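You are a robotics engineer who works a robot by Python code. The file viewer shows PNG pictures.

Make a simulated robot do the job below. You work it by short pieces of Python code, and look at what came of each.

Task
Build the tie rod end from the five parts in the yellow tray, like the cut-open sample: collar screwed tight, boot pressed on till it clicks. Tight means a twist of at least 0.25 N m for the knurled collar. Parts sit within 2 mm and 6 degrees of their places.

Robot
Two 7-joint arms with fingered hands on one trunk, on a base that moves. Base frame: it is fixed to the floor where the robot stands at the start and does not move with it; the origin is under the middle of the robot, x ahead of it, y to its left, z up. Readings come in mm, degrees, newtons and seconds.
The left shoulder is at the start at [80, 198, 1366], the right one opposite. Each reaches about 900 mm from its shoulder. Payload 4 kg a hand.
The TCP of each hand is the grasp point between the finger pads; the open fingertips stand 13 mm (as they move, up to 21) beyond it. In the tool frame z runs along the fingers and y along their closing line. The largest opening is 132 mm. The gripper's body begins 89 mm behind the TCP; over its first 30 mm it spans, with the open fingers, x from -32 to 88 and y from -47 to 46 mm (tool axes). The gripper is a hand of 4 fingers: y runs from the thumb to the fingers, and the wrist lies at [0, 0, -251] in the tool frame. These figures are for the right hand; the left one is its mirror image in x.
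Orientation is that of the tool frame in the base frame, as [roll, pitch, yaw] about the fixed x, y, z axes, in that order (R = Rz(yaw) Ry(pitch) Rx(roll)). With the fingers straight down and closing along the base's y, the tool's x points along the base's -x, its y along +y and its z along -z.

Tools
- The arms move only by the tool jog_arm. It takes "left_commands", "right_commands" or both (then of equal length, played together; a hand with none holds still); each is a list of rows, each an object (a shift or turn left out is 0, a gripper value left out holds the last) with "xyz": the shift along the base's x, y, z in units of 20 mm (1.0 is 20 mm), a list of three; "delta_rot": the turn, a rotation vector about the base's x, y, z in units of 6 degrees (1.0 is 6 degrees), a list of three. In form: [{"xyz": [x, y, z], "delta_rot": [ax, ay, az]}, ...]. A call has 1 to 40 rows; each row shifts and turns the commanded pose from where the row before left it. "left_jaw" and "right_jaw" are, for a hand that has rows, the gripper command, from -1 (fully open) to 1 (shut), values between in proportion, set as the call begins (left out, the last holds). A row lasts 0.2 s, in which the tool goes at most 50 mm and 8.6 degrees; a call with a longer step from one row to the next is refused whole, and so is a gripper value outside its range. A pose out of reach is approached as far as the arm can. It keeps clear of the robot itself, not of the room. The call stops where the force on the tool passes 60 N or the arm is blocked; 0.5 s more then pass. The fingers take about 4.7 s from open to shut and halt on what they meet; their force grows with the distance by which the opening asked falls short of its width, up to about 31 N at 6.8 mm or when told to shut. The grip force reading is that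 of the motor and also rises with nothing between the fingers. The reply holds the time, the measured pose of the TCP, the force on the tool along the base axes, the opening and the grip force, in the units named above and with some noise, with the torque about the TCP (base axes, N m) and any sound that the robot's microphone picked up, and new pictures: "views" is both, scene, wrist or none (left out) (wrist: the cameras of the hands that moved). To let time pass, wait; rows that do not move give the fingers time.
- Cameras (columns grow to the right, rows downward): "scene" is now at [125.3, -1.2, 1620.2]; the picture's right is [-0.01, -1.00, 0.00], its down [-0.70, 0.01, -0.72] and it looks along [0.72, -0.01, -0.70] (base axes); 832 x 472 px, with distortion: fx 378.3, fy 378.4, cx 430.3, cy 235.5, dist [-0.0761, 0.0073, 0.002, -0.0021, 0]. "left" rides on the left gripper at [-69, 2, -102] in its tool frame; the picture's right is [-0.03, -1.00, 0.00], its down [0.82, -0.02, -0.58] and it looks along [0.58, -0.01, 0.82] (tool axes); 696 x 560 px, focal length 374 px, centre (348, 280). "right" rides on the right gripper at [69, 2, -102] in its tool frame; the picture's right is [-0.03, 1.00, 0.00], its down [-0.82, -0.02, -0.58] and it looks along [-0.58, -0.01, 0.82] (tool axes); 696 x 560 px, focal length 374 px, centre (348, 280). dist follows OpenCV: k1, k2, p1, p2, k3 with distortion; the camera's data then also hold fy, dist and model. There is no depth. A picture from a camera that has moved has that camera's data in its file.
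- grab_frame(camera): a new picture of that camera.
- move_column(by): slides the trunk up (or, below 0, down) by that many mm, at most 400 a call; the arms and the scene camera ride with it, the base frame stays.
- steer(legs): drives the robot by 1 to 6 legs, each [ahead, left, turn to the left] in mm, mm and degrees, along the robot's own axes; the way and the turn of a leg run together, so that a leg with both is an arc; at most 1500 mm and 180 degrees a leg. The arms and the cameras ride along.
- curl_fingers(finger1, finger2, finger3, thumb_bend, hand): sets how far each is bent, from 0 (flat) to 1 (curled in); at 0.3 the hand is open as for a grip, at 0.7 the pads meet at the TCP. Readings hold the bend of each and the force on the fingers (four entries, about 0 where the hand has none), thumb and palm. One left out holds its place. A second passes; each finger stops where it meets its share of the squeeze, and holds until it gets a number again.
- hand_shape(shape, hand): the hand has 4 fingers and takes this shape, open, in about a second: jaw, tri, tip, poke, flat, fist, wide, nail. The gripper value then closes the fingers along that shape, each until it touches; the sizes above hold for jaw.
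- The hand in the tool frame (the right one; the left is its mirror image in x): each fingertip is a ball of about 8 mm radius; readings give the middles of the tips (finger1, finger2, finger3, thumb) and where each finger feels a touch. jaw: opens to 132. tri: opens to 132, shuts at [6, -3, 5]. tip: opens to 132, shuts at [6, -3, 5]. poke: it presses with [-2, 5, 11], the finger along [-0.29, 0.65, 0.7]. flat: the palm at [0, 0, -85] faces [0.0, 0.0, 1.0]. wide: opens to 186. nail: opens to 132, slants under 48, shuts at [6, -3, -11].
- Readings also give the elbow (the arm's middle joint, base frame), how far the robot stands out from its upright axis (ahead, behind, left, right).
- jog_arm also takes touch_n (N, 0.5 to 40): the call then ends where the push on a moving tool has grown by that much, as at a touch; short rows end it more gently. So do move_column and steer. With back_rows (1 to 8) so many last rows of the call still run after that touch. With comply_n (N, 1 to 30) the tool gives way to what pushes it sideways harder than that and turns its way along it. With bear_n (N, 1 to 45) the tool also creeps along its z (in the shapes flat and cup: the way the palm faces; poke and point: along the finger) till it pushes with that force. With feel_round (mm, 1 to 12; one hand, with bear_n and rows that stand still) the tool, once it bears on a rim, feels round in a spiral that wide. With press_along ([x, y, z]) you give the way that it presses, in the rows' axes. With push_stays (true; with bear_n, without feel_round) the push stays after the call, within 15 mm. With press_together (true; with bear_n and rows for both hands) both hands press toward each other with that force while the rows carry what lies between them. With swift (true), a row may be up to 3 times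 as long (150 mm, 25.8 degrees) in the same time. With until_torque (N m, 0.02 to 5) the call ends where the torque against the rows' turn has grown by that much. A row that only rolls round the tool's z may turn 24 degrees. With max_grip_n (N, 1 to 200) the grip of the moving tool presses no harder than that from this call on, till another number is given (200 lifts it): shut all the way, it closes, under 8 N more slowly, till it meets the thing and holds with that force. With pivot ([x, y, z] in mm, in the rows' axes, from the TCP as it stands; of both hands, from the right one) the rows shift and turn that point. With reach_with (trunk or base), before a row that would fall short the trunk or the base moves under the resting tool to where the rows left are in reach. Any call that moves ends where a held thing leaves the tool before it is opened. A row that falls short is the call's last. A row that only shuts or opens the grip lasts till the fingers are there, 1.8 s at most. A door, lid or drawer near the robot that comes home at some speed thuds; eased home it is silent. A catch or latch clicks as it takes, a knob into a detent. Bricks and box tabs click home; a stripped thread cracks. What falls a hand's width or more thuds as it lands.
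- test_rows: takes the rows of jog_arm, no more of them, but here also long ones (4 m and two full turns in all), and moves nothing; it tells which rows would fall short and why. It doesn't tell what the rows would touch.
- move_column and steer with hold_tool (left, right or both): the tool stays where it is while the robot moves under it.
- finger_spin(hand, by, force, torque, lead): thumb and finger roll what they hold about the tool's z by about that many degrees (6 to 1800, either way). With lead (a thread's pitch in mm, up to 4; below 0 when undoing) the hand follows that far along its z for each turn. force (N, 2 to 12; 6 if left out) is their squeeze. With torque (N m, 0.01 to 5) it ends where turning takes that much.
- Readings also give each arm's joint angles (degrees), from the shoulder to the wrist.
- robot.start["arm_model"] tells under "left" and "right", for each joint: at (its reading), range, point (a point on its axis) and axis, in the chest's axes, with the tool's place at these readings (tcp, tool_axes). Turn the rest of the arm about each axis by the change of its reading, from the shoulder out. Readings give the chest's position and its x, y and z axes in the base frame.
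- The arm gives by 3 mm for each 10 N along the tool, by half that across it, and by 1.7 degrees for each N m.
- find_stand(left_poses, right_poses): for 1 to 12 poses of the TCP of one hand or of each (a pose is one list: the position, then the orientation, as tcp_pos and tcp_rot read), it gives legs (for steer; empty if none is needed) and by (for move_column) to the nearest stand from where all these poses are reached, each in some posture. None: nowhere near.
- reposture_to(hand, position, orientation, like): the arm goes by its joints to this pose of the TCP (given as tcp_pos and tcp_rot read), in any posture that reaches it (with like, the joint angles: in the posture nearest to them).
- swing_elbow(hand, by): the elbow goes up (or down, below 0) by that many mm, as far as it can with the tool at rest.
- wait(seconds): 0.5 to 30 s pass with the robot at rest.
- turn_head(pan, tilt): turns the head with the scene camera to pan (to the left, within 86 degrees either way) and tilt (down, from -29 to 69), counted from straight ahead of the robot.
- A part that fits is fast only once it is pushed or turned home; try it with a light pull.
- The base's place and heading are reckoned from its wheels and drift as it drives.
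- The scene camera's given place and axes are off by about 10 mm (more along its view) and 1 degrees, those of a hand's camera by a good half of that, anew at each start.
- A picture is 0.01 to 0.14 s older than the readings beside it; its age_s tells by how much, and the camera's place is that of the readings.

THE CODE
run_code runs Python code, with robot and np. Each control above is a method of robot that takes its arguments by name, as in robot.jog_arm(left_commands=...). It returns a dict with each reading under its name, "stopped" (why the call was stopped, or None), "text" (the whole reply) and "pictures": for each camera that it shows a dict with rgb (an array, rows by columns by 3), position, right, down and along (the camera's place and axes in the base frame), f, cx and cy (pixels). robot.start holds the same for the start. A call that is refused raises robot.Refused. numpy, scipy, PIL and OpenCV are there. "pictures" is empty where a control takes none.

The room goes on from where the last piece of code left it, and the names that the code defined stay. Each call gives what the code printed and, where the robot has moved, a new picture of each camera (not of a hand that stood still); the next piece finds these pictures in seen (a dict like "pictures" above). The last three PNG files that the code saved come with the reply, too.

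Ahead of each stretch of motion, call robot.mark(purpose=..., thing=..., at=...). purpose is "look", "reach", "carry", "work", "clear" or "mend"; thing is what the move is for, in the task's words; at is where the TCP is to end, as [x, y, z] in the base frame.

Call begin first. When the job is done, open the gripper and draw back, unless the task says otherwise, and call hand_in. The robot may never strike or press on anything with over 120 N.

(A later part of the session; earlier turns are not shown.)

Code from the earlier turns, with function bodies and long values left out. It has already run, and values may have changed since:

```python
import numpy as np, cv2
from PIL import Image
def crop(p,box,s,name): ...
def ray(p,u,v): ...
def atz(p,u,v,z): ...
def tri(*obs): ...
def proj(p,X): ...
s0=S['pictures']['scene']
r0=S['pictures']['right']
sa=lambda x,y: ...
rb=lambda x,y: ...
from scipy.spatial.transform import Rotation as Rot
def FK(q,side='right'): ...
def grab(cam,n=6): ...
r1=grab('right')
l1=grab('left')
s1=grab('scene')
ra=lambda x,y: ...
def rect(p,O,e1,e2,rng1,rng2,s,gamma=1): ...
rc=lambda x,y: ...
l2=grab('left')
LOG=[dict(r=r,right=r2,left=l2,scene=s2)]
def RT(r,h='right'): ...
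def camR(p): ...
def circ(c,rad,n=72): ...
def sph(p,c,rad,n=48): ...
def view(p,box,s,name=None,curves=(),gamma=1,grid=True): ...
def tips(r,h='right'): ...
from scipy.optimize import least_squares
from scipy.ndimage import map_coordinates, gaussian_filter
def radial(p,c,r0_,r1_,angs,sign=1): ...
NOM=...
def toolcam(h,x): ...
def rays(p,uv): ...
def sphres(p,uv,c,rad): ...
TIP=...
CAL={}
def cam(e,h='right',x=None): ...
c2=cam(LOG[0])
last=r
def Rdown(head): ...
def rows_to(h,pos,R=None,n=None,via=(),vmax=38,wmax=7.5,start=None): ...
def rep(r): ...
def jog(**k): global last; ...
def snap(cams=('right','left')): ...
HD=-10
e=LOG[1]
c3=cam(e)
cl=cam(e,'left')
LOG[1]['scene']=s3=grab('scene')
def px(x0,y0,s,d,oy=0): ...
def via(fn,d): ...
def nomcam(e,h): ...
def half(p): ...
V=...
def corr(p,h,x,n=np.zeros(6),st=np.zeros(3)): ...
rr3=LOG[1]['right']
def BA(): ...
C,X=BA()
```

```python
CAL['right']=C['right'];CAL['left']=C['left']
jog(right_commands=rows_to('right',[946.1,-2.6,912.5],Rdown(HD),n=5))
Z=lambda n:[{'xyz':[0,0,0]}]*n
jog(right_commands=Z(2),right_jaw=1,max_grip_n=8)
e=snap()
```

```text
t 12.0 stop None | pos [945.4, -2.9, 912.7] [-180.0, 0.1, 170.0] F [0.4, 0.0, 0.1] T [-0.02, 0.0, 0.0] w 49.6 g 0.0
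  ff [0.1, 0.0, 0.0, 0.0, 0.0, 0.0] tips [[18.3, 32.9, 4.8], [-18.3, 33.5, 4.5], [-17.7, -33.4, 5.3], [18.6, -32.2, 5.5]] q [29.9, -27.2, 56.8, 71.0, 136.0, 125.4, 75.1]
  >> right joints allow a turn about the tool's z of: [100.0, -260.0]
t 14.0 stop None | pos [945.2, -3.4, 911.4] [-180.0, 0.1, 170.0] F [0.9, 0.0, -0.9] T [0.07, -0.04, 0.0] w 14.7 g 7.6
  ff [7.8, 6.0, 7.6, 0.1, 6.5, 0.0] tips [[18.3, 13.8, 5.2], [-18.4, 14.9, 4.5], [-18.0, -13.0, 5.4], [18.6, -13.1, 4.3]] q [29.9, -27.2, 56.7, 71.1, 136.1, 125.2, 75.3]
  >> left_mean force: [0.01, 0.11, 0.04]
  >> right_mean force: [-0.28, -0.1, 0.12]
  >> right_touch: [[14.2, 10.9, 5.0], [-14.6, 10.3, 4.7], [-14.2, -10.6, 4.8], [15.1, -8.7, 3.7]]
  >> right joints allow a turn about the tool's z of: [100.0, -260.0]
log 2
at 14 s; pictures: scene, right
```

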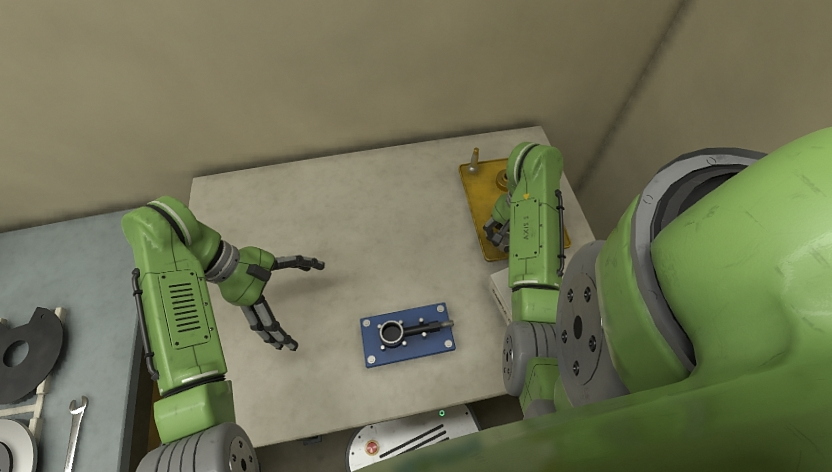

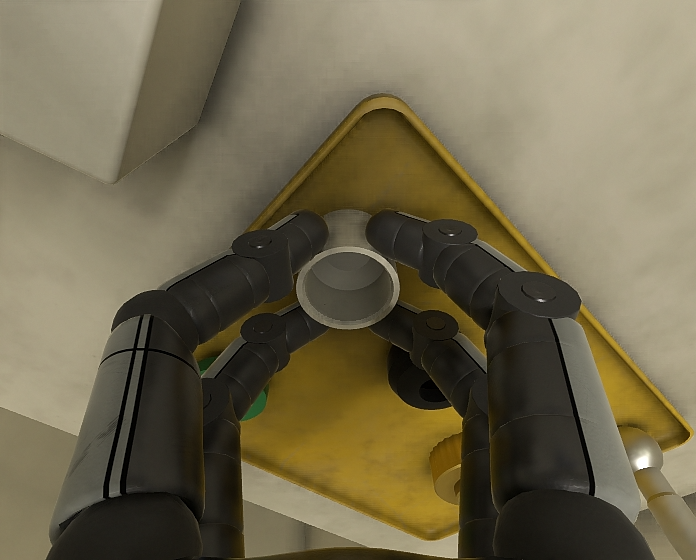

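```python
def edges(p,pts,w=3,sign=0,ch=None,minc=2.0):
    uv=proj(p,pts);tg=np.gradient(uv,axis=0);nn=np.stack([tg[:,1],-tg[:,0]],1);nn/=np.linalg.norm(nn,axis=1)[:,None]
    if np.mean(np.sum(nn*(uv-uv.mean(0)),1))<0: nn=-nn
    g=p['rgb'].astype(float);g=g.mean(2) if ch is None else g@np.array(ch,float)
    g=gaussian_filter(g,.6);t=np.arange(-w,w+.01,.1)
    Q=uv[:,None,:]+t[None,:,None]*nn[:,None,:]
    v=map_coordinates(g,[Q[...,1],Q[...,0]],order=3,mode='nearest');d=np.gradient(v,axis=1)*10
    d=np.abs(d) if sign==0 else sign*d
    k=d.argmax(1);i=np.arange(len(k));ok=(d[i,k]>minc)&(k>0)&(k<len(t)-1)
    return Q[i,k],ok
def cres(p,uv,c,rad):
    d=rays(p,uv);Xp=p['position']+d*((c[2]-p['position'][2])/d[:,2])[:,None]
    return np.linalg.norm(Xp[:,:2]-c[:2],axis=1)-rad
def fitc(p,c,rad,free='z',w=4,sign=0,ch=None,angs=None,it=3):
    c=np.array(c,float)
    for j in range(it):
        uv,ok=edges(p,circ(c,rad),w if j==0 else min(w,2.5),sign,ch)
        if angs is not None:
            a=np.arange(73)*5;ok&=np.any([((a-lo)%360)<=(hi-lo) for lo,hi in angs],0)
        uv=uv[ok]
        if free=='z': s=least_squares(lambda x:cres(p,uv,x,rad),c,loss='cauchy',f_scale=.2);c=s.x
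        elif free=='r': s=least_squares(lambda x:cres(p,uv,np.r_[x[:2],c[2]],x[2]),np.r_[c[:2],rad],loss='cauchy',f_scale=.2);c[:2]=s.x[:2];rad=s.x[2]
        else: s=least_squares(lambda x:cres(p,uv,np.r_[x,c[2]],rad),c[:2],loss='cauchy',f_scale=.2);c[:2]=s.x
    print('circle',c,round(rad,2),'n',len(uv),'mad',np.median(np.abs(s.fun)).round(2),'rel tcp',c-p['t'])
    return c,rad
c3=cam(LOG[1]);c4=cam(LOG[2])
cc,rad=fitc(c3,X['cup'],18,'r',sign=-1,ch=[0,0,1])
c,_=fitc(c4,atz(c4,347.5,288,914.7),rad,'z',sign=-1,ch=[0,0,1],angs=[(-100,80)])
view(c4,(270,190,430,350),6,'a.png',[circ(c,rad),circ(c-[0,0,30],rad)],.7)
rr=rows_to('right',[651.8,134.8,975],Rdown(HD),via=[[946,-3,975],[900,110,1000],[700,140,1000]],vmax=45)
print(len(rr),robot.test_rows(right_commands=rr)['text'])
print(np.array(last['right_tcp_pos'])+20*np.cumsum([a['xyz'] for a in rr],0))
```

```text
circle [947.29  -2.63 914.7 ] 18.12 n 73 mad 0.05 rel tcp [ -4.38   1.45 -51.3 ]
circle [945.43  -1.79 915.15] 18.12 n 38 mad 0.04 rel tcp [-0.04  0.4   3.71]
14 every row is in reach
right fingertips at the last pose, as now bent (base frame): [[638.0, 153.0, 971.0], [674.0, 147.0, 971.0], [669.0, 120.0, 971.0], [632.0, 126.0, 973.0]]
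[[945.28  -3.36 917.47]
 [945.49  -3.25 934.48]
 [943.98   1.35 959.64]
 [934.11  26.11 978.96]
 [919.69  60.67 989.07]
 [892.35  92.07 995.5 ]
 [853.2  112.23 998.87]
 [810.35 123.3  999.97]
 [768.31 129.58 999.65]
 [729.8  134.45 997.83]
 [696.79 137.4  993.81]
 [672.19 137.   985.58]
 [657.17 135.38 977.78]
 [651.8  134.8  975.  ]]
at 14 s; pictures: scene, a.png
```

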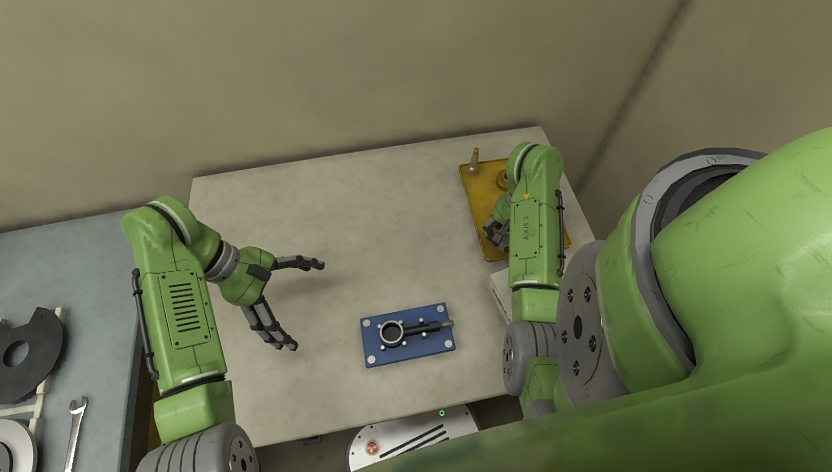

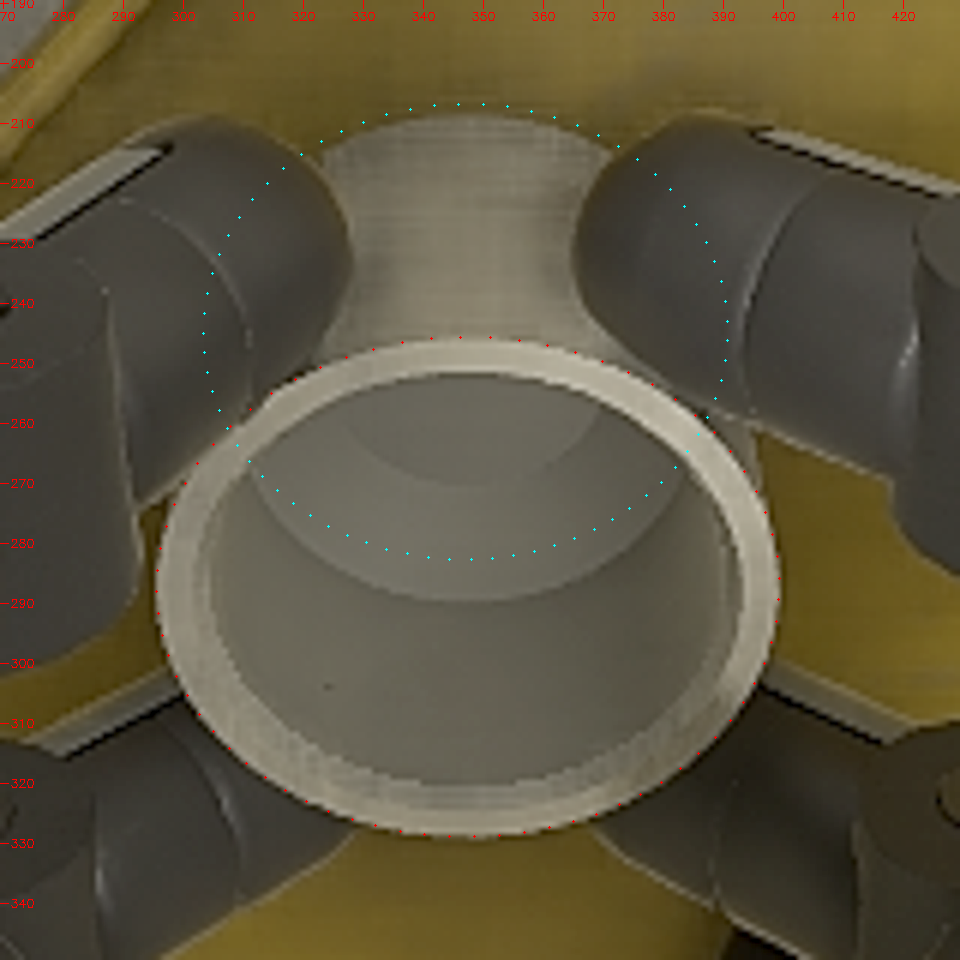

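```python
robot.mark(purpose='carry',thing='white bearing cup',at=[651.8,134.8,942])
jog(right_commands=rows_to('right',[651.8,134.8,990],Rdown(HD),via=[[946,-3,975],[900,110,1000],[700,140,1000]],vmax=42))
e=snap();c5=cam(e);cl=cam(e,'left')
H=X['H'].copy()
view(c5,(250,120,450,340),5,'a.png',[circ(H,22),circ(H,18.5)],.7)
view(cl,(280,210,420,380),6,'b.png',[circ(H,22),circ(c5['t']+[0,0,3.7],18.1),circ(c5['t']+[0,0,-26],18.1)],.8)
```

```text
t 17.5 stop None | pos [652.0, 135.9, 991.7] [-179.6, 0.1, 169.9] F [0.6, -0.1, -0.4] T [0.02, 0.02, 0.01] w 14.6 g 7.8
  ff [7.5, 9.5, 9.1, 0.0, 9.3, 0.1] tips [[18.3, 13.8, 5.2], [-18.4, 14.9, 4.5], [-18.0, -13.0, 5.4], [19.7, -14.3, 5.6]] q [-33.8, -46.1, 62.1, 97.0, 118.7, 149.3, 121.6]
  >> right_touch: [[13.9, 10.9, 5.0], [-15.3, 10.4, 5.6], [-13.9, -10.2, 5.3], [14.1, -11.3, 5.0]]
  >> right joints allow a turn about the tool's z of: [60.0, -310.0]
log 3
at 17 s; pictures: scene, right, a.png, b.png
```

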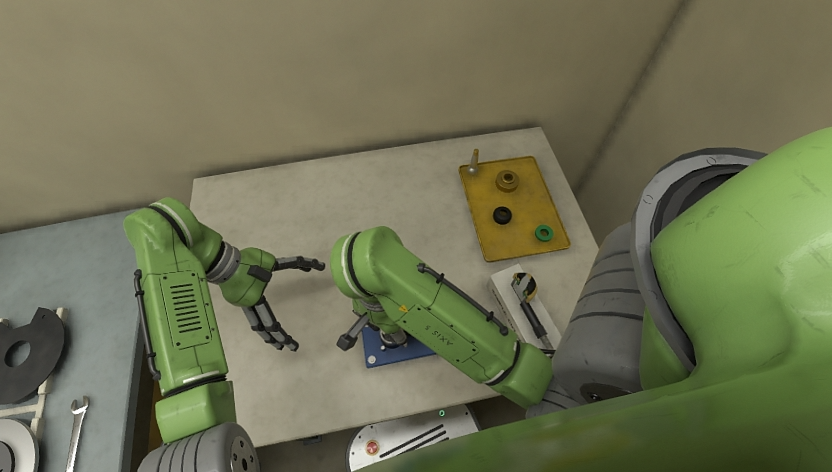

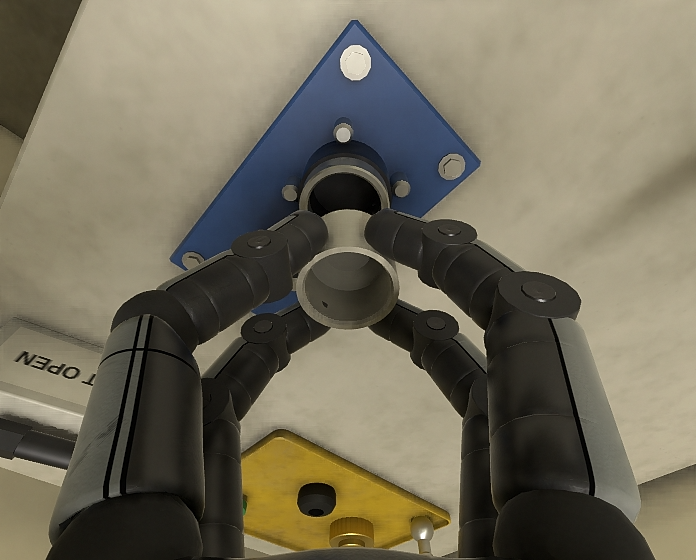

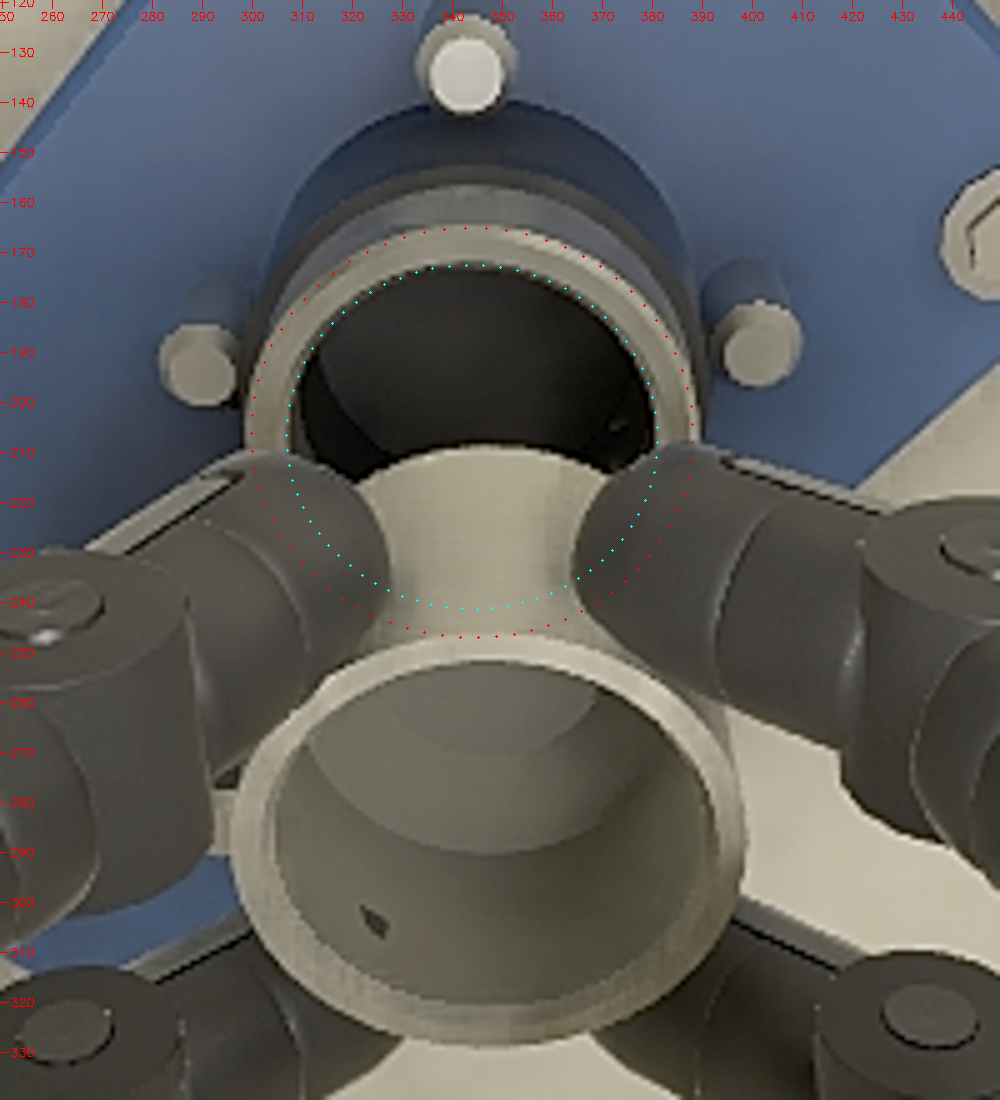

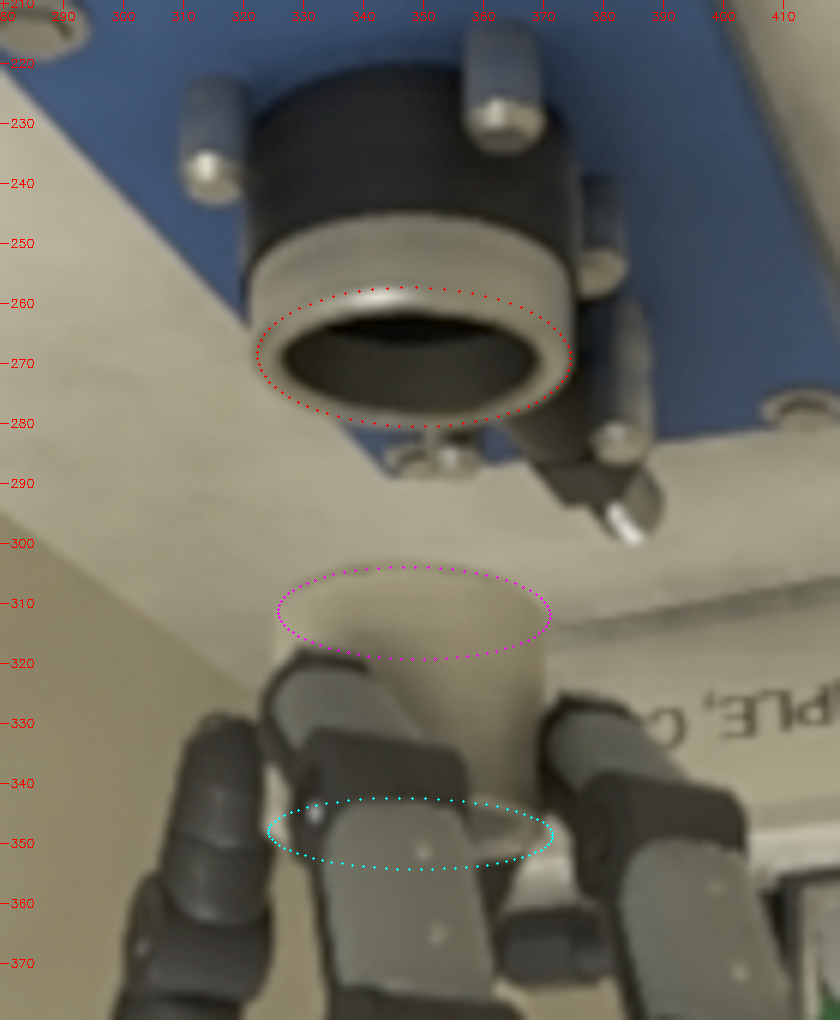

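```python
h1,rad=fitc(c5,H,18.3,'r',sign=1,angs=[(85,255)])
h2,rad=fitc(cl,H,18.3,'r',sign=1)
c,_=fitc(c5,c5['t']+[0,0,3.7],18.12,'xy',sign=0,ch=[0,0,1],angs=[(-100,80)])
print(c5['t'])
tg=np.array([h1[0],h1[1],0])-(c-c5['t'])*[1,1,0]
print(tg)
jog(right_commands=rows_to('right',tg+[0,0,959],Rdown(HD),n=4,start=c5['t']))
jog(right_commands=[{'xyz':[0,0,-.15]}]*6,touch_n=4)
e=snap();c6=cam(e);cl=cam(e,'left')
view(c6,(250,150,450,350),5,'a.png',[circ(H,22)],.7)
view(cl,(280,210,420,340),6,'b.png',[circ(H,22)],.8)
```

```text
circle [651.01 134.81 927.56] 18.17 n 35 mad 0.12 rel tcp [ -0.96  -1.38 -64.35]
circle [651.87 134.16 927.56] 17.41 n 73 mad 0.41 rel tcp [  40.17 -158.81  -81.16]
circle [652.05 136.49 995.6 ] 18.12 n 38 mad 0.05 rel tcp [0.07 0.3  3.7 ]
[651.98 136.19 991.9 ]
[650.94 134.51   0.  ]
t 18.8 stop None | pos [652.9, 134.7, 959.0] [179.9, -0.5, 169.9] F [0.4, 0.5, -0.2] T [0.0, -0.02, 0.01] w 14.7 g 7.8
  ff [8.6, 9.1, 9.9, 0.0, 9.5, 0.0] tips [[18.3, 13.8, 5.2], [-18.5, 15.1, 5.0], [-18.0, -13.0, 5.4], [19.1, -13.6, 4.3]] q [-33.5, -42.0, 52.1, 99.8, 125.2, 141.7, 127.6]
  >> right_touch: [[14.0, 11.3, 5.0], [-15.2, 11.7, 5.7], [-14.2, -10.1, 5.2], [15.8, -9.9, 3.6]]
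  >> right joints allow a turn about the tool's z of: [60.0, -310.0]
t 20.8 stop stopped in row 6 (right hand): the force on the tool changed by as much as was asked; the commanded pose now lies on the row's line, as far along as the tool got | pos [651.7, 133.6, 942.6] [179.9, -0.5, 169.9] F [-0.1, -0.1, 1.1] T [0.01, 0.03, -0.06] w 15.1 g 7.5
  ff [8.8, 10.0, 9.5, 0.0, 9.6, 0.2] tips [[18.3, 13.8, 5.2], [-17.9, 14.3, 4.5], [-18.0, -13.0, 5.4], [19.1, -13.6, 4.3]] q [-33.5, -39.9, 47.7, 100.0, 128.3, 137.5, 130.6]
  >> right_touch: [[14.7, 10.3, 4.9], [-15.3, 9.9, 5.1], [-14.0, -10.4, 4.9], [15.6, -9.4, 4.1]]
  >> right joints allow a turn about the tool's z of: [50.0, -310.0]
  >> stopped in row 6 (right hand): the force on the tool changed by as much as was asked; the commanded pose now lies on the row's line, as far along as the tool got
log 4
at 21 s; pictures: scene, right, a.png, b.png
```

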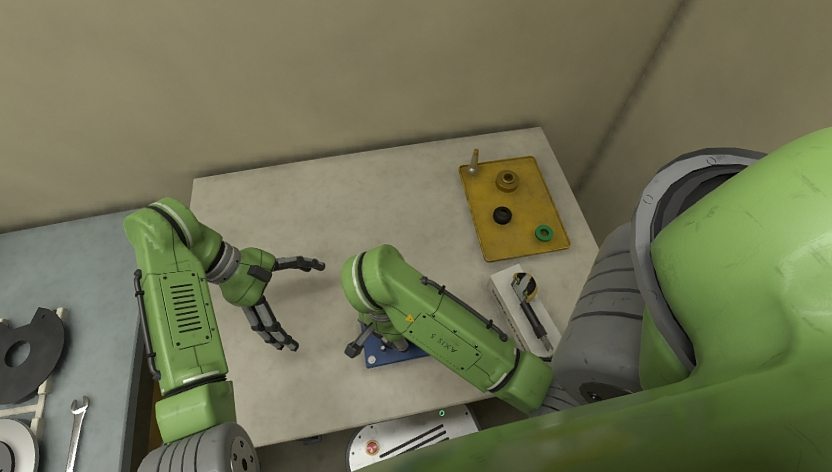

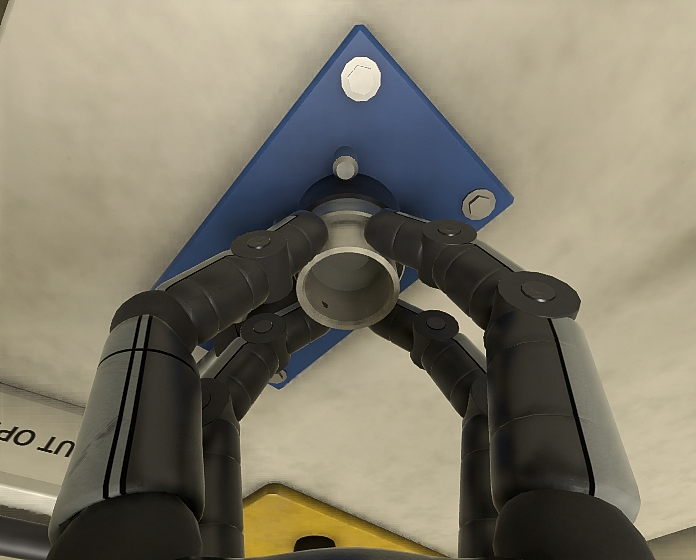

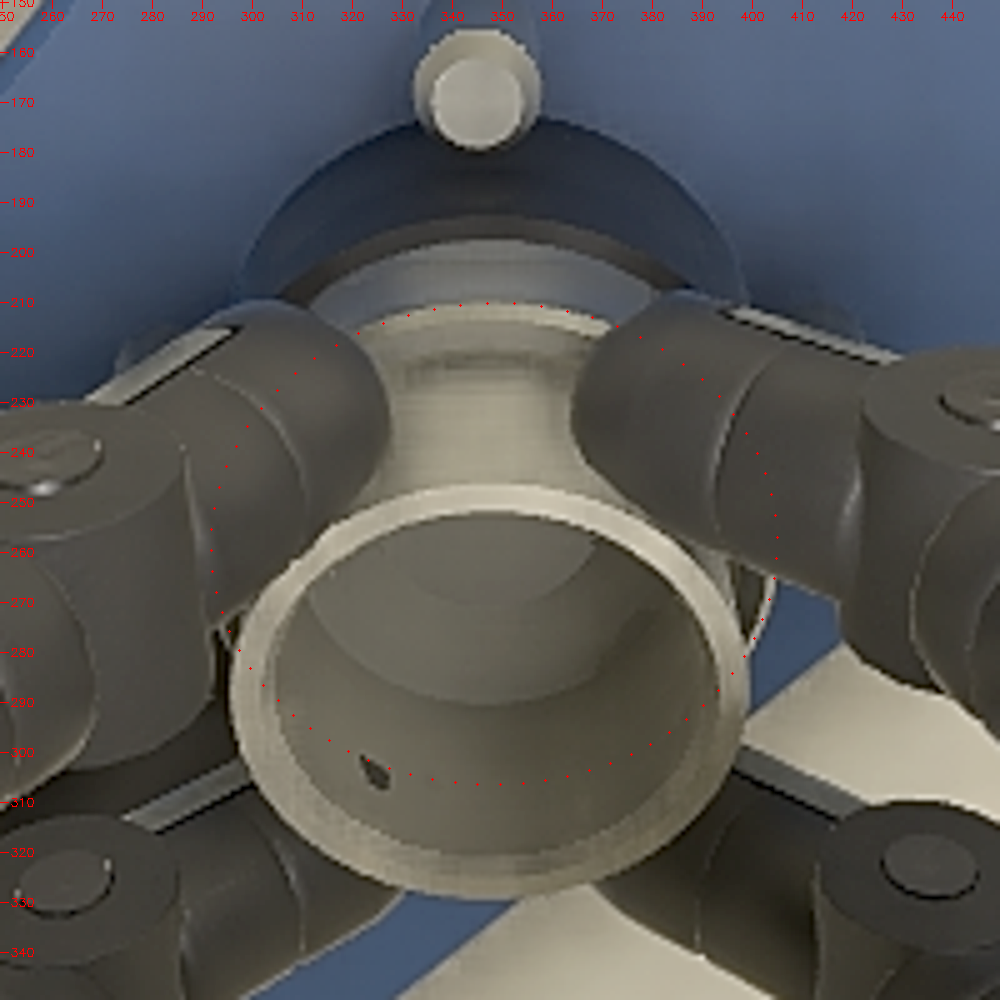

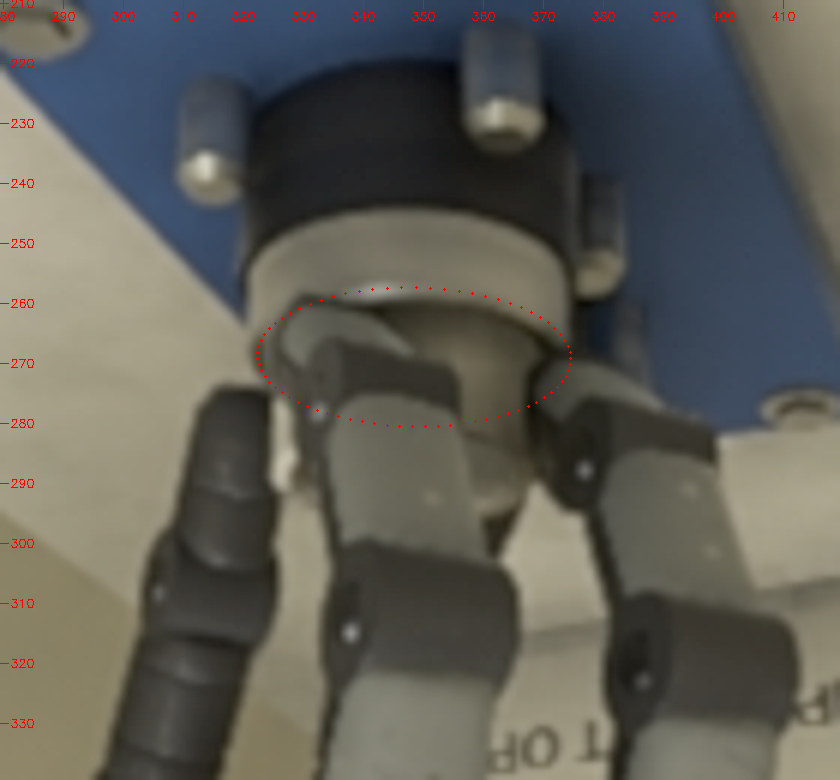

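```python
J=lambda w:float(1-w/66)
robot.mark(purpose='clear',thing='white bearing cup',at=[651.7,134,962])
jog(right_commands=Z(1),right_jaw=J(32))
jog(right_commands=[{'xyz':[0,0,.5]}]*2)
e=snap();c6=cam(e);cl=cam(e,'left')
view(c6,(250,130,450,330),5,'a.png',[circ(H,22)],.7)
view(cl,(280,210,420,340),6,'b.png',[circ(H,22)],.8)
```

```text
t 22.3 stop None | pos [652.6, 133.7, 941.1] [-180.0, -0.5, 169.9] F [-0.1, -0.4, -0.1] T [-0.04, 0.0, -0.01] w 33.6 g 0.0
  ff [0.0, 0.0, 0.1, 0.0, 0.0, 0.1] tips [[18.7, 23.6, 4.7], [-17.9, 23.5, 5.0], [-18.6, -23.7, 5.1], [17.9, -24.7, 4.5]] q [-33.4, -40.0, 47.6, 100.1, 128.3, 137.4, 130.6]
  >> left_mean force: [-0.2, 0.12, 0.12]
  >> right_mean force: [-0.04, 0.15, 0.79]
  >> right joints allow a turn about the tool's z of: [50.0, -310.0]
t 23.7 stop None | pos [651.7, 134.6, 960.8] [-180.0, -0.5, 169.9] F [0.5, -0.4, 0.6] T [-0.04, 0.02, 0.02] w 33.0 g 0.1
  ff [0.0, 0.0, 0.0, 0.0, 0.0, 0.0] tips [[18.7, 23.6, 4.7], [-17.9, 23.5, 5.0], [-18.6, -23.7, 5.1], [17.9, -24.7, 4.5]] q [-33.5, -41.8, 52.0, 100.0, 124.6, 142.4, 127.0]
  >> right joints allow a turn about the tool's z of: [60.0, -310.0]
log 5
at 24 s; pictures: scene, right, a.png, b.png
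```

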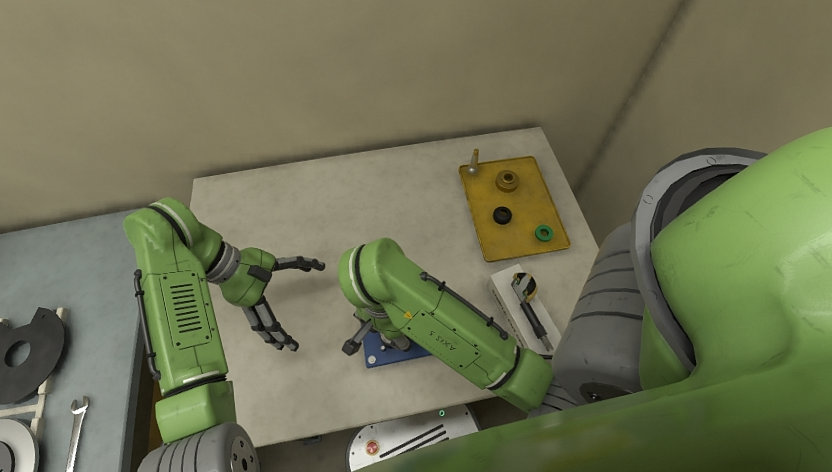

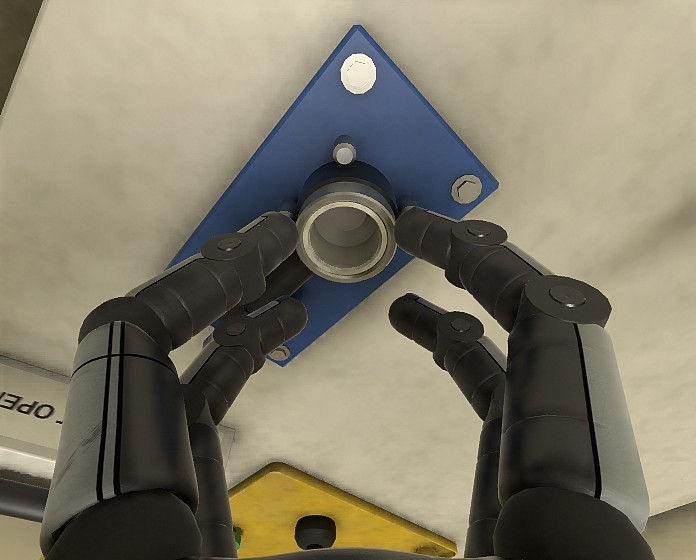

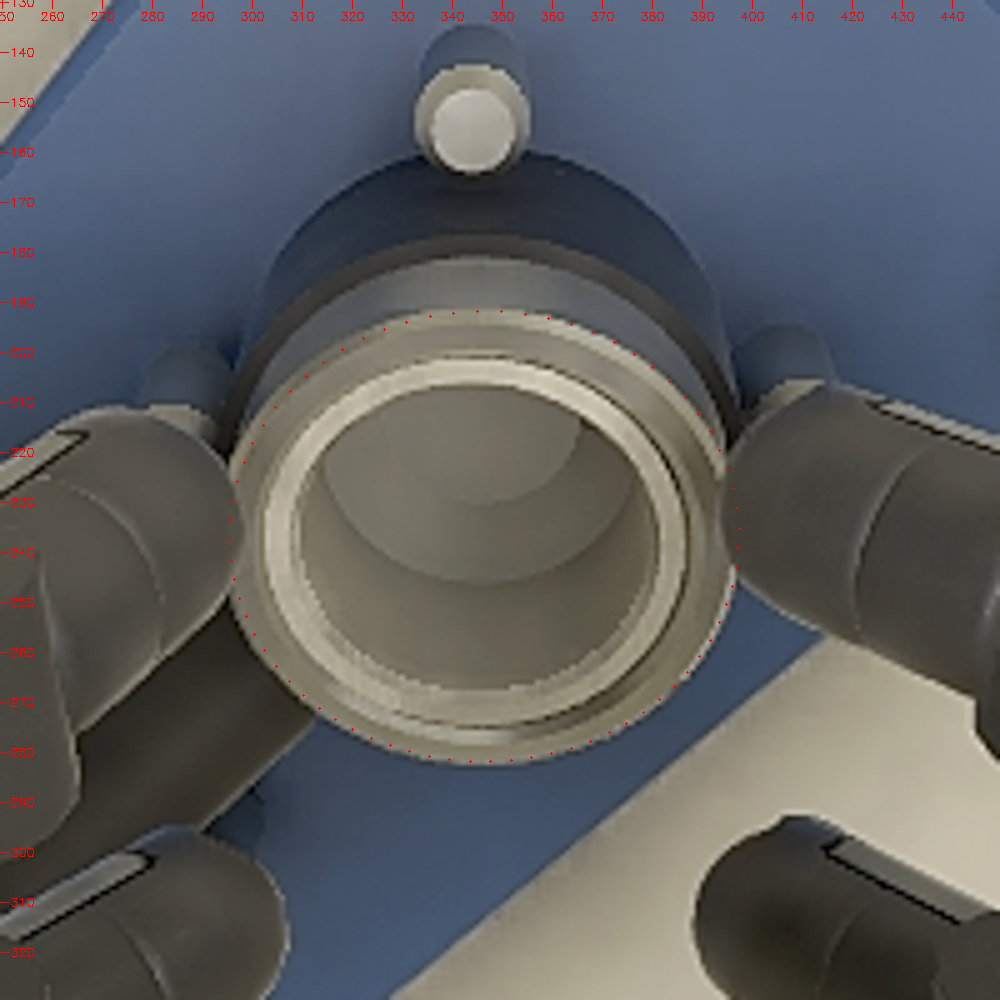

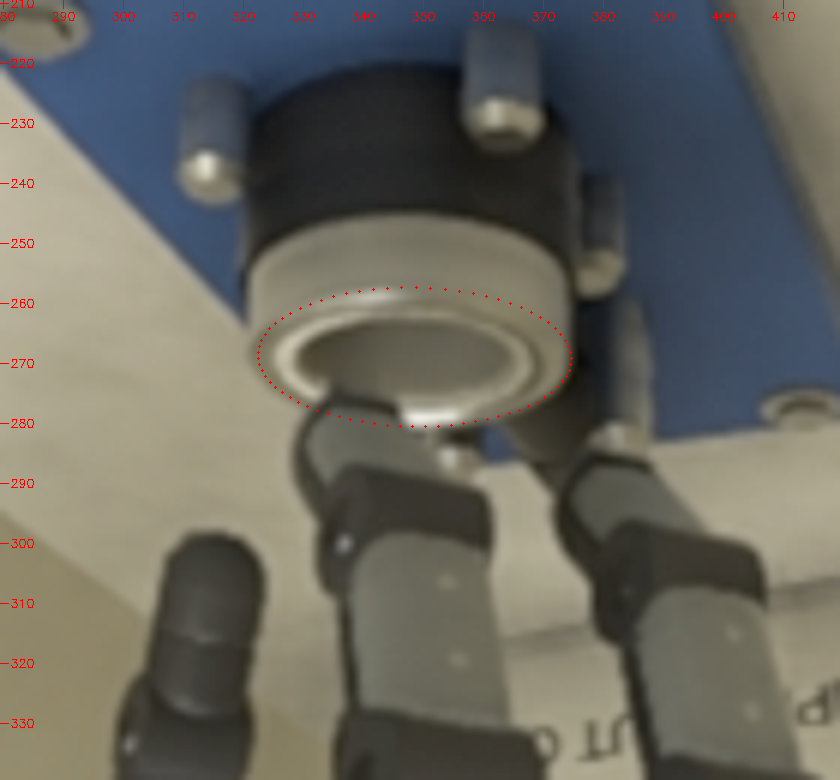

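```python
h3,rad=fitc(c6,H,22.3,'r',sign=0,angs=[(-60,50),(110,230)],w=2)
Rg=Rdown(HD).as_matrix()
ST=np.array([1112.2,139.8,0]);off=Rg@[18.2,0,0]
robot.mark(purpose='reach',thing='ball stud',at=list(ST-off+[0,0,941]))
jog(right_commands=rows_to('right',ST-off+[0,0,988],Rdown(HD),via=[[720,138,1000],[1080,138,1005]],vmax=46,start=c6['t']))
e=snap(('right',));c7=cam(e)
view(c7,(270,100,430,300),5,'a.png',[sph(c7,X['ball'],14),circ(X['top'],5.7)],.7)
```

```text
circle [651.73 134.42 927.56] 22.32 n 47 mad 0.12 rel tcp [  0.4   -0.31 -33.63]
t 28.1 stop None | pos [1131.5, 135.2, 989.6] [179.9, 0.0, 170.5] F [-0.3, 0.5, 0.3] T [-0.02, -0.01, -0.02] w 33.0 g 0.1
  ff [0.1, 0.0, 0.0, 0.0, 0.0, 0.1] tips [[18.7, 23.6, 4.7], [-17.9, 23.5, 5.0], [-18.6, -23.7, 5.1], [17.9, -24.7, 4.5]] q [22.9, 33.5, 30.8, 32.6, 139.5, 119.2, 85.3]
  >> right joints allow a turn about the tool's z of: [90.0, -260.0]
log 6
at 28 s; pictures: scene, right, a.png
```

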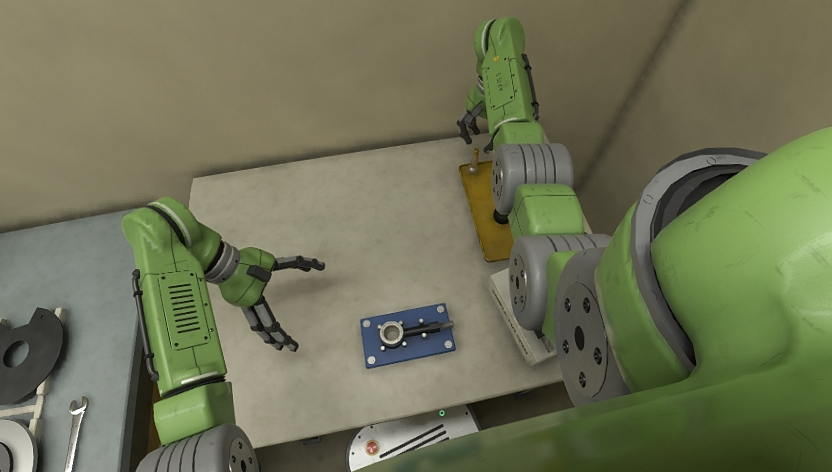

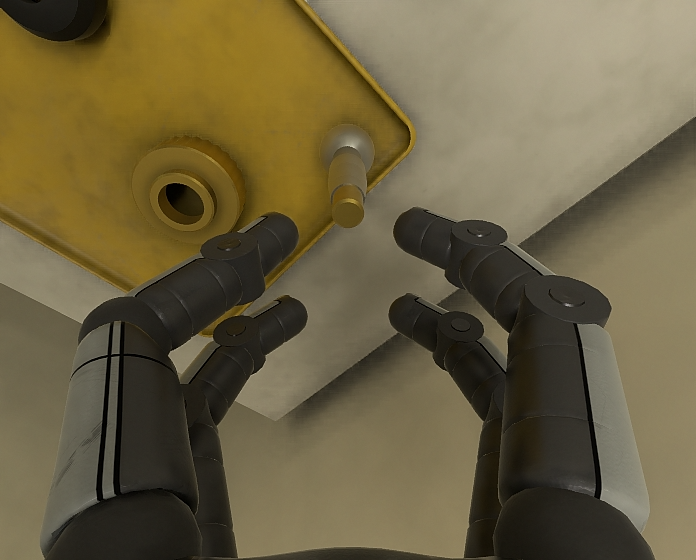

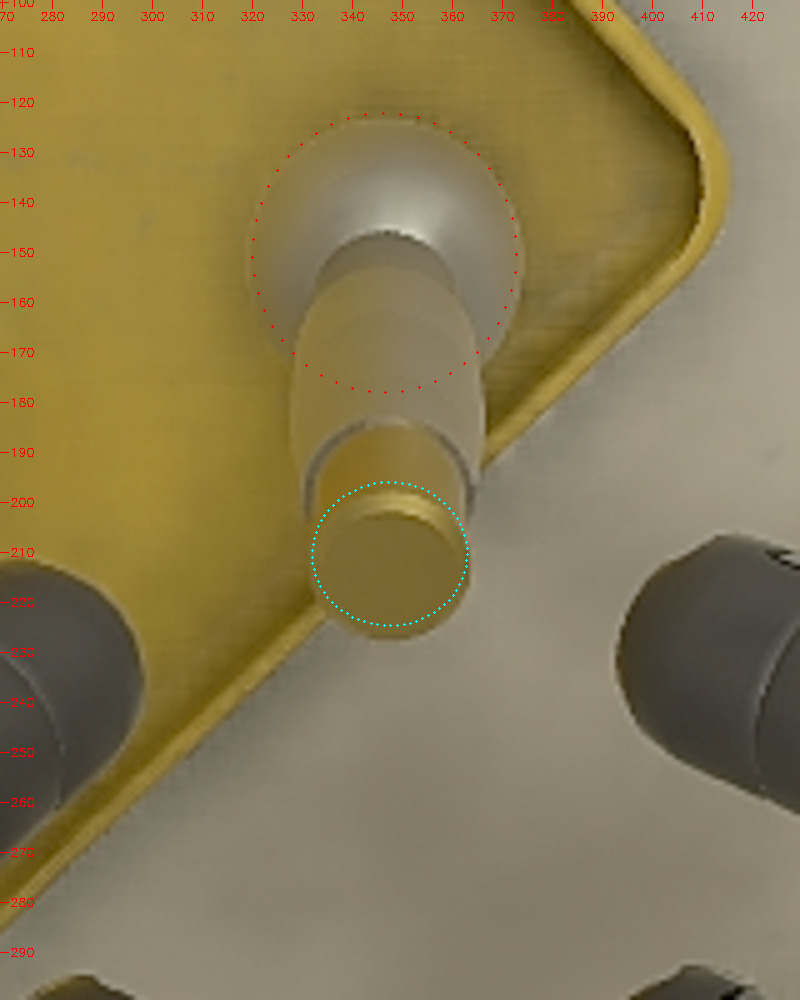

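```python
b=atz(c7,346.7,150.8,896.3);t=atz(c7,347.8,214.5,973);print(b,t,c7['t'])
COL=atz(c7,183.5,203.5,912);print('collar',COL)
ST=(b+t)/2*[1,1,0]
jog(right_commands=rows_to('right',ST-off+[0,0,941],Rdown(HD),n=4,start=c7['t']))
e=snap(('right',));c8=cam(e)
view(c8,(270,130,430,380),4,'a.png',[sph(c8,ST+[0,0,896.3],14.4),circ(ST+[0,0,973],5.7)],.7)
print(c8['R'].T@(ST+[0,0,936]-c8['t']))
```

```text
[1112.29  139.93  896.3 ] [1112.9   139.79  973.  ] [1131.9   135.53  989.86]
collar [1118.4    50.29  912.  ]
t 29.4 stop None | pos [1130.0, 139.5, 940.8] [-180.0, 0.0, 170.0] F [0.3, -0.1, 0.7] T [-0.02, 0.0, 0.01] w 33.0 g 0.0
  ff [0.0, 0.0, 0.0, 0.1, 0.0, 0.1] tips [[18.7, 23.6, 4.7], [-17.9, 23.5, 5.0], [-18.6, -23.7, 5.1], [17.9, -24.7, 4.5]] q [22.6, 36.4, 21.8, 31.8, 144.8, 109.4, 91.3]
  >> right joints allow a turn about the tool's z of: [80.0, -270.0]
log 7
[17.41 -1.82  5.04]
at 29 s; pictures: scene, right, a.png
```

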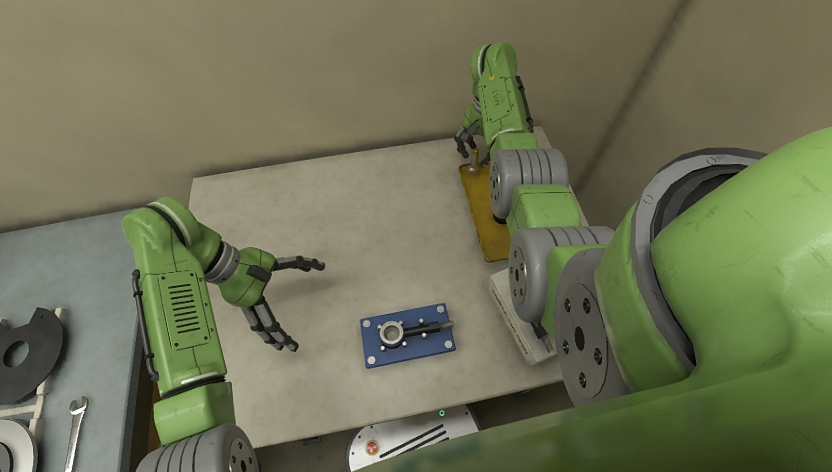

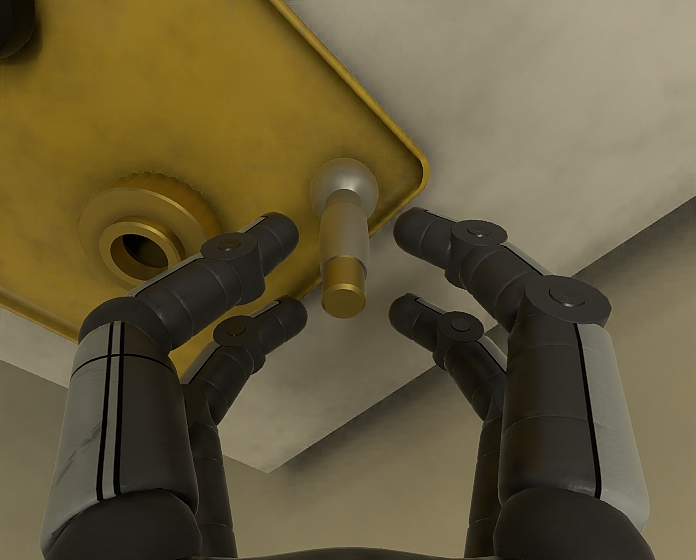

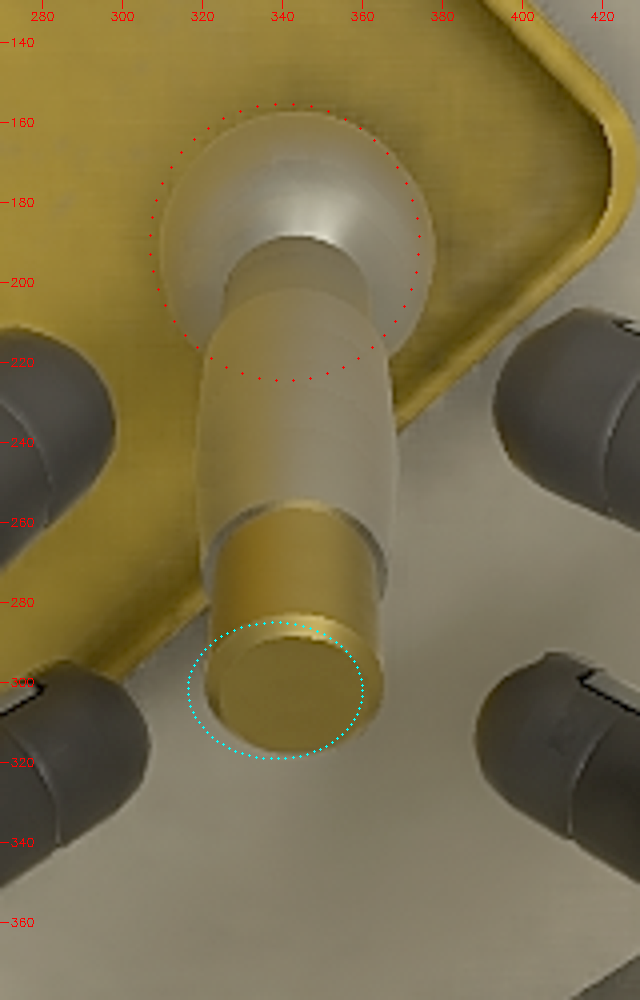

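```python
jog(right_commands=[{'xyz':[.035,-.015,0]}]+Z(1),right_jaw=1,max_grip_n=10)
e=snap(('right',));c8=cam(e)
p0=c8['t']+c8['R']@[18,0,0];p0[2]=0
view(c8,(270,130,430,380),4,'a.png',[sph(c8,p0+[0,0,896.3],14.4),circ(p0+[0,0,973],5.7)],.7)
```

```text
t 32.1 stop None | pos [1129.9, 135.8, 940.6] [-180.0, 0.1, 170.0] F [-0.3, -0.1, 0.4] T [-0.03, 0.0, 0.03] w 9.5 g 10.2
  ff [8.0, 0.0, 0.1, 0.1, 7.8, 0.0] tips [[17.7, 13.4, 4.5], [-18.2, 6.6, 4.9], [-17.8, -4.5, 4.3], [18.2, -13.8, 4.7]] q [22.7, 36.1, 22.1, 32.1, 144.7, 109.5, 91.1]
  >> right_touch: [[17.3, 7.4, 3.9], -, -, [16.9, -9.2, 4.3]]
  >> right joints allow a turn about the tool's z of: [80.0, -270.0]
log 8
at 32 s; pictures: scene, right, a.png
```

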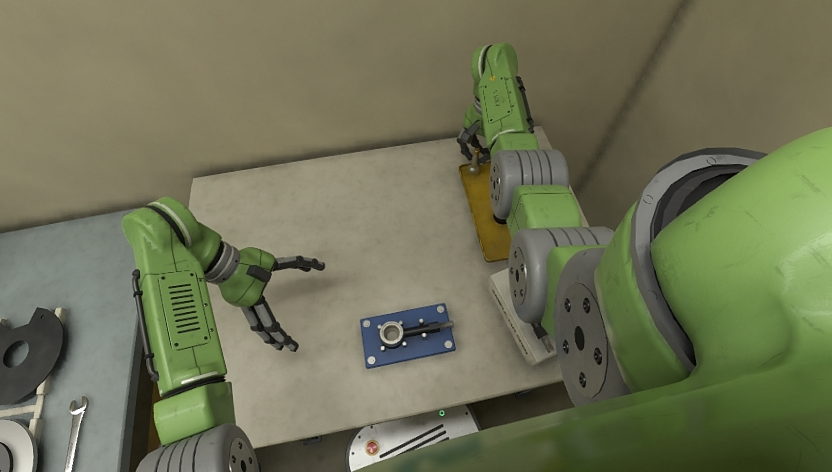

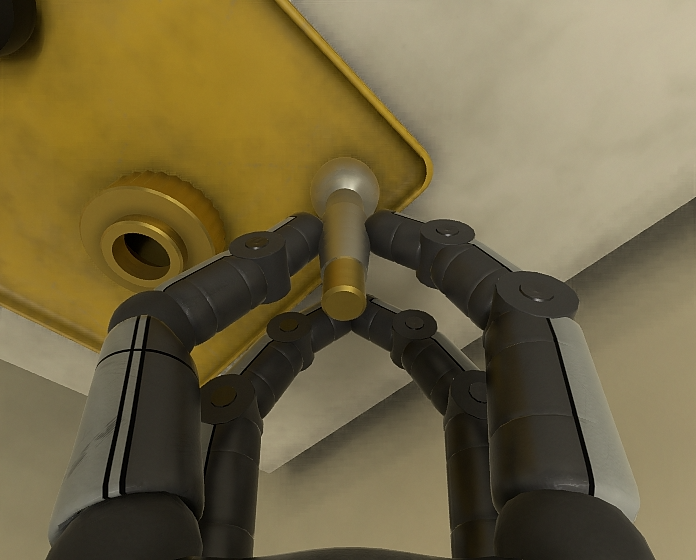

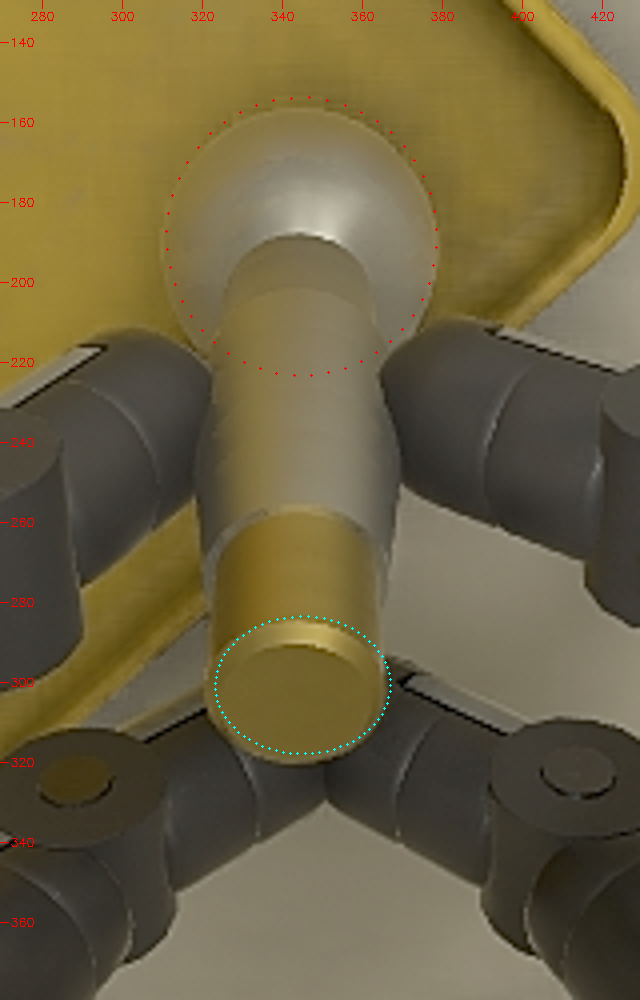

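```python
H=np.array([651.6,134.5,927.6]);H0=H*[1,1,0]
off=Rg@[16.9,-.3,0]
robot.mark(purpose='carry',thing='ball stud',at=list(H0-off+[0,0,956]))
jog(right_commands=rows_to('right',H0-off+[0,0,996],Rdown(HD),via=[[1130,136,1000],[700,132,1015]],vmax=38,start=c8['t']))
e=snap();c9=cam(e);cl=cam(e,'left')
pb=c9['t']+c9['R']@[16.9,-.3,44.3];pt=c9['t']+c9['R']@[16.9,-.3,-32.4];print(pb,pt)
view(c9,(270,130,430,340),4,'a.png',[sph(c9,pb,14.4),circ(pt,5.7),circ(H,22.3)],.7)
view(cl,(280,220,420,400),5,'b.png',[sph(cl,pb,14.4),circ(pt,5.7),circ(H,22.3)],.8)
```

```text
t 33.2 stop stopped in row 4 (right hand): the held thing left the tool; the commanded pose is now the measured one | pos [1125.5, 135.6, 975.7] [179.9, 0.2, 170.0] F [0.5, -0.2, 0.5] T [-0.03, 0.0, 0.04] w 0.0 g 0.1
  ff [0.1, 0.0, 0.0, 0.1, 0.0, 0.0] tips [[18.7, 7.0, 4.6], [-17.8, 7.2, 5.1], [-18.5, -6.1, 6.9], [18.4, -9.3, 5.9]] q [22.5, 32.0, 29.5, 34.6, 140.3, 117.9, 86.9]
  >> right joints allow a turn about the tool's z of: [90.0, -260.0]
  >> stopped in row 4 (right hand): the held thing left the tool; the commanded pose is now the measured one
log 9
[1109.21  138.42  931.25] [1108.93  138.42 1007.95]
at 33 s; pictures: scene, right, a.png, b.png
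```

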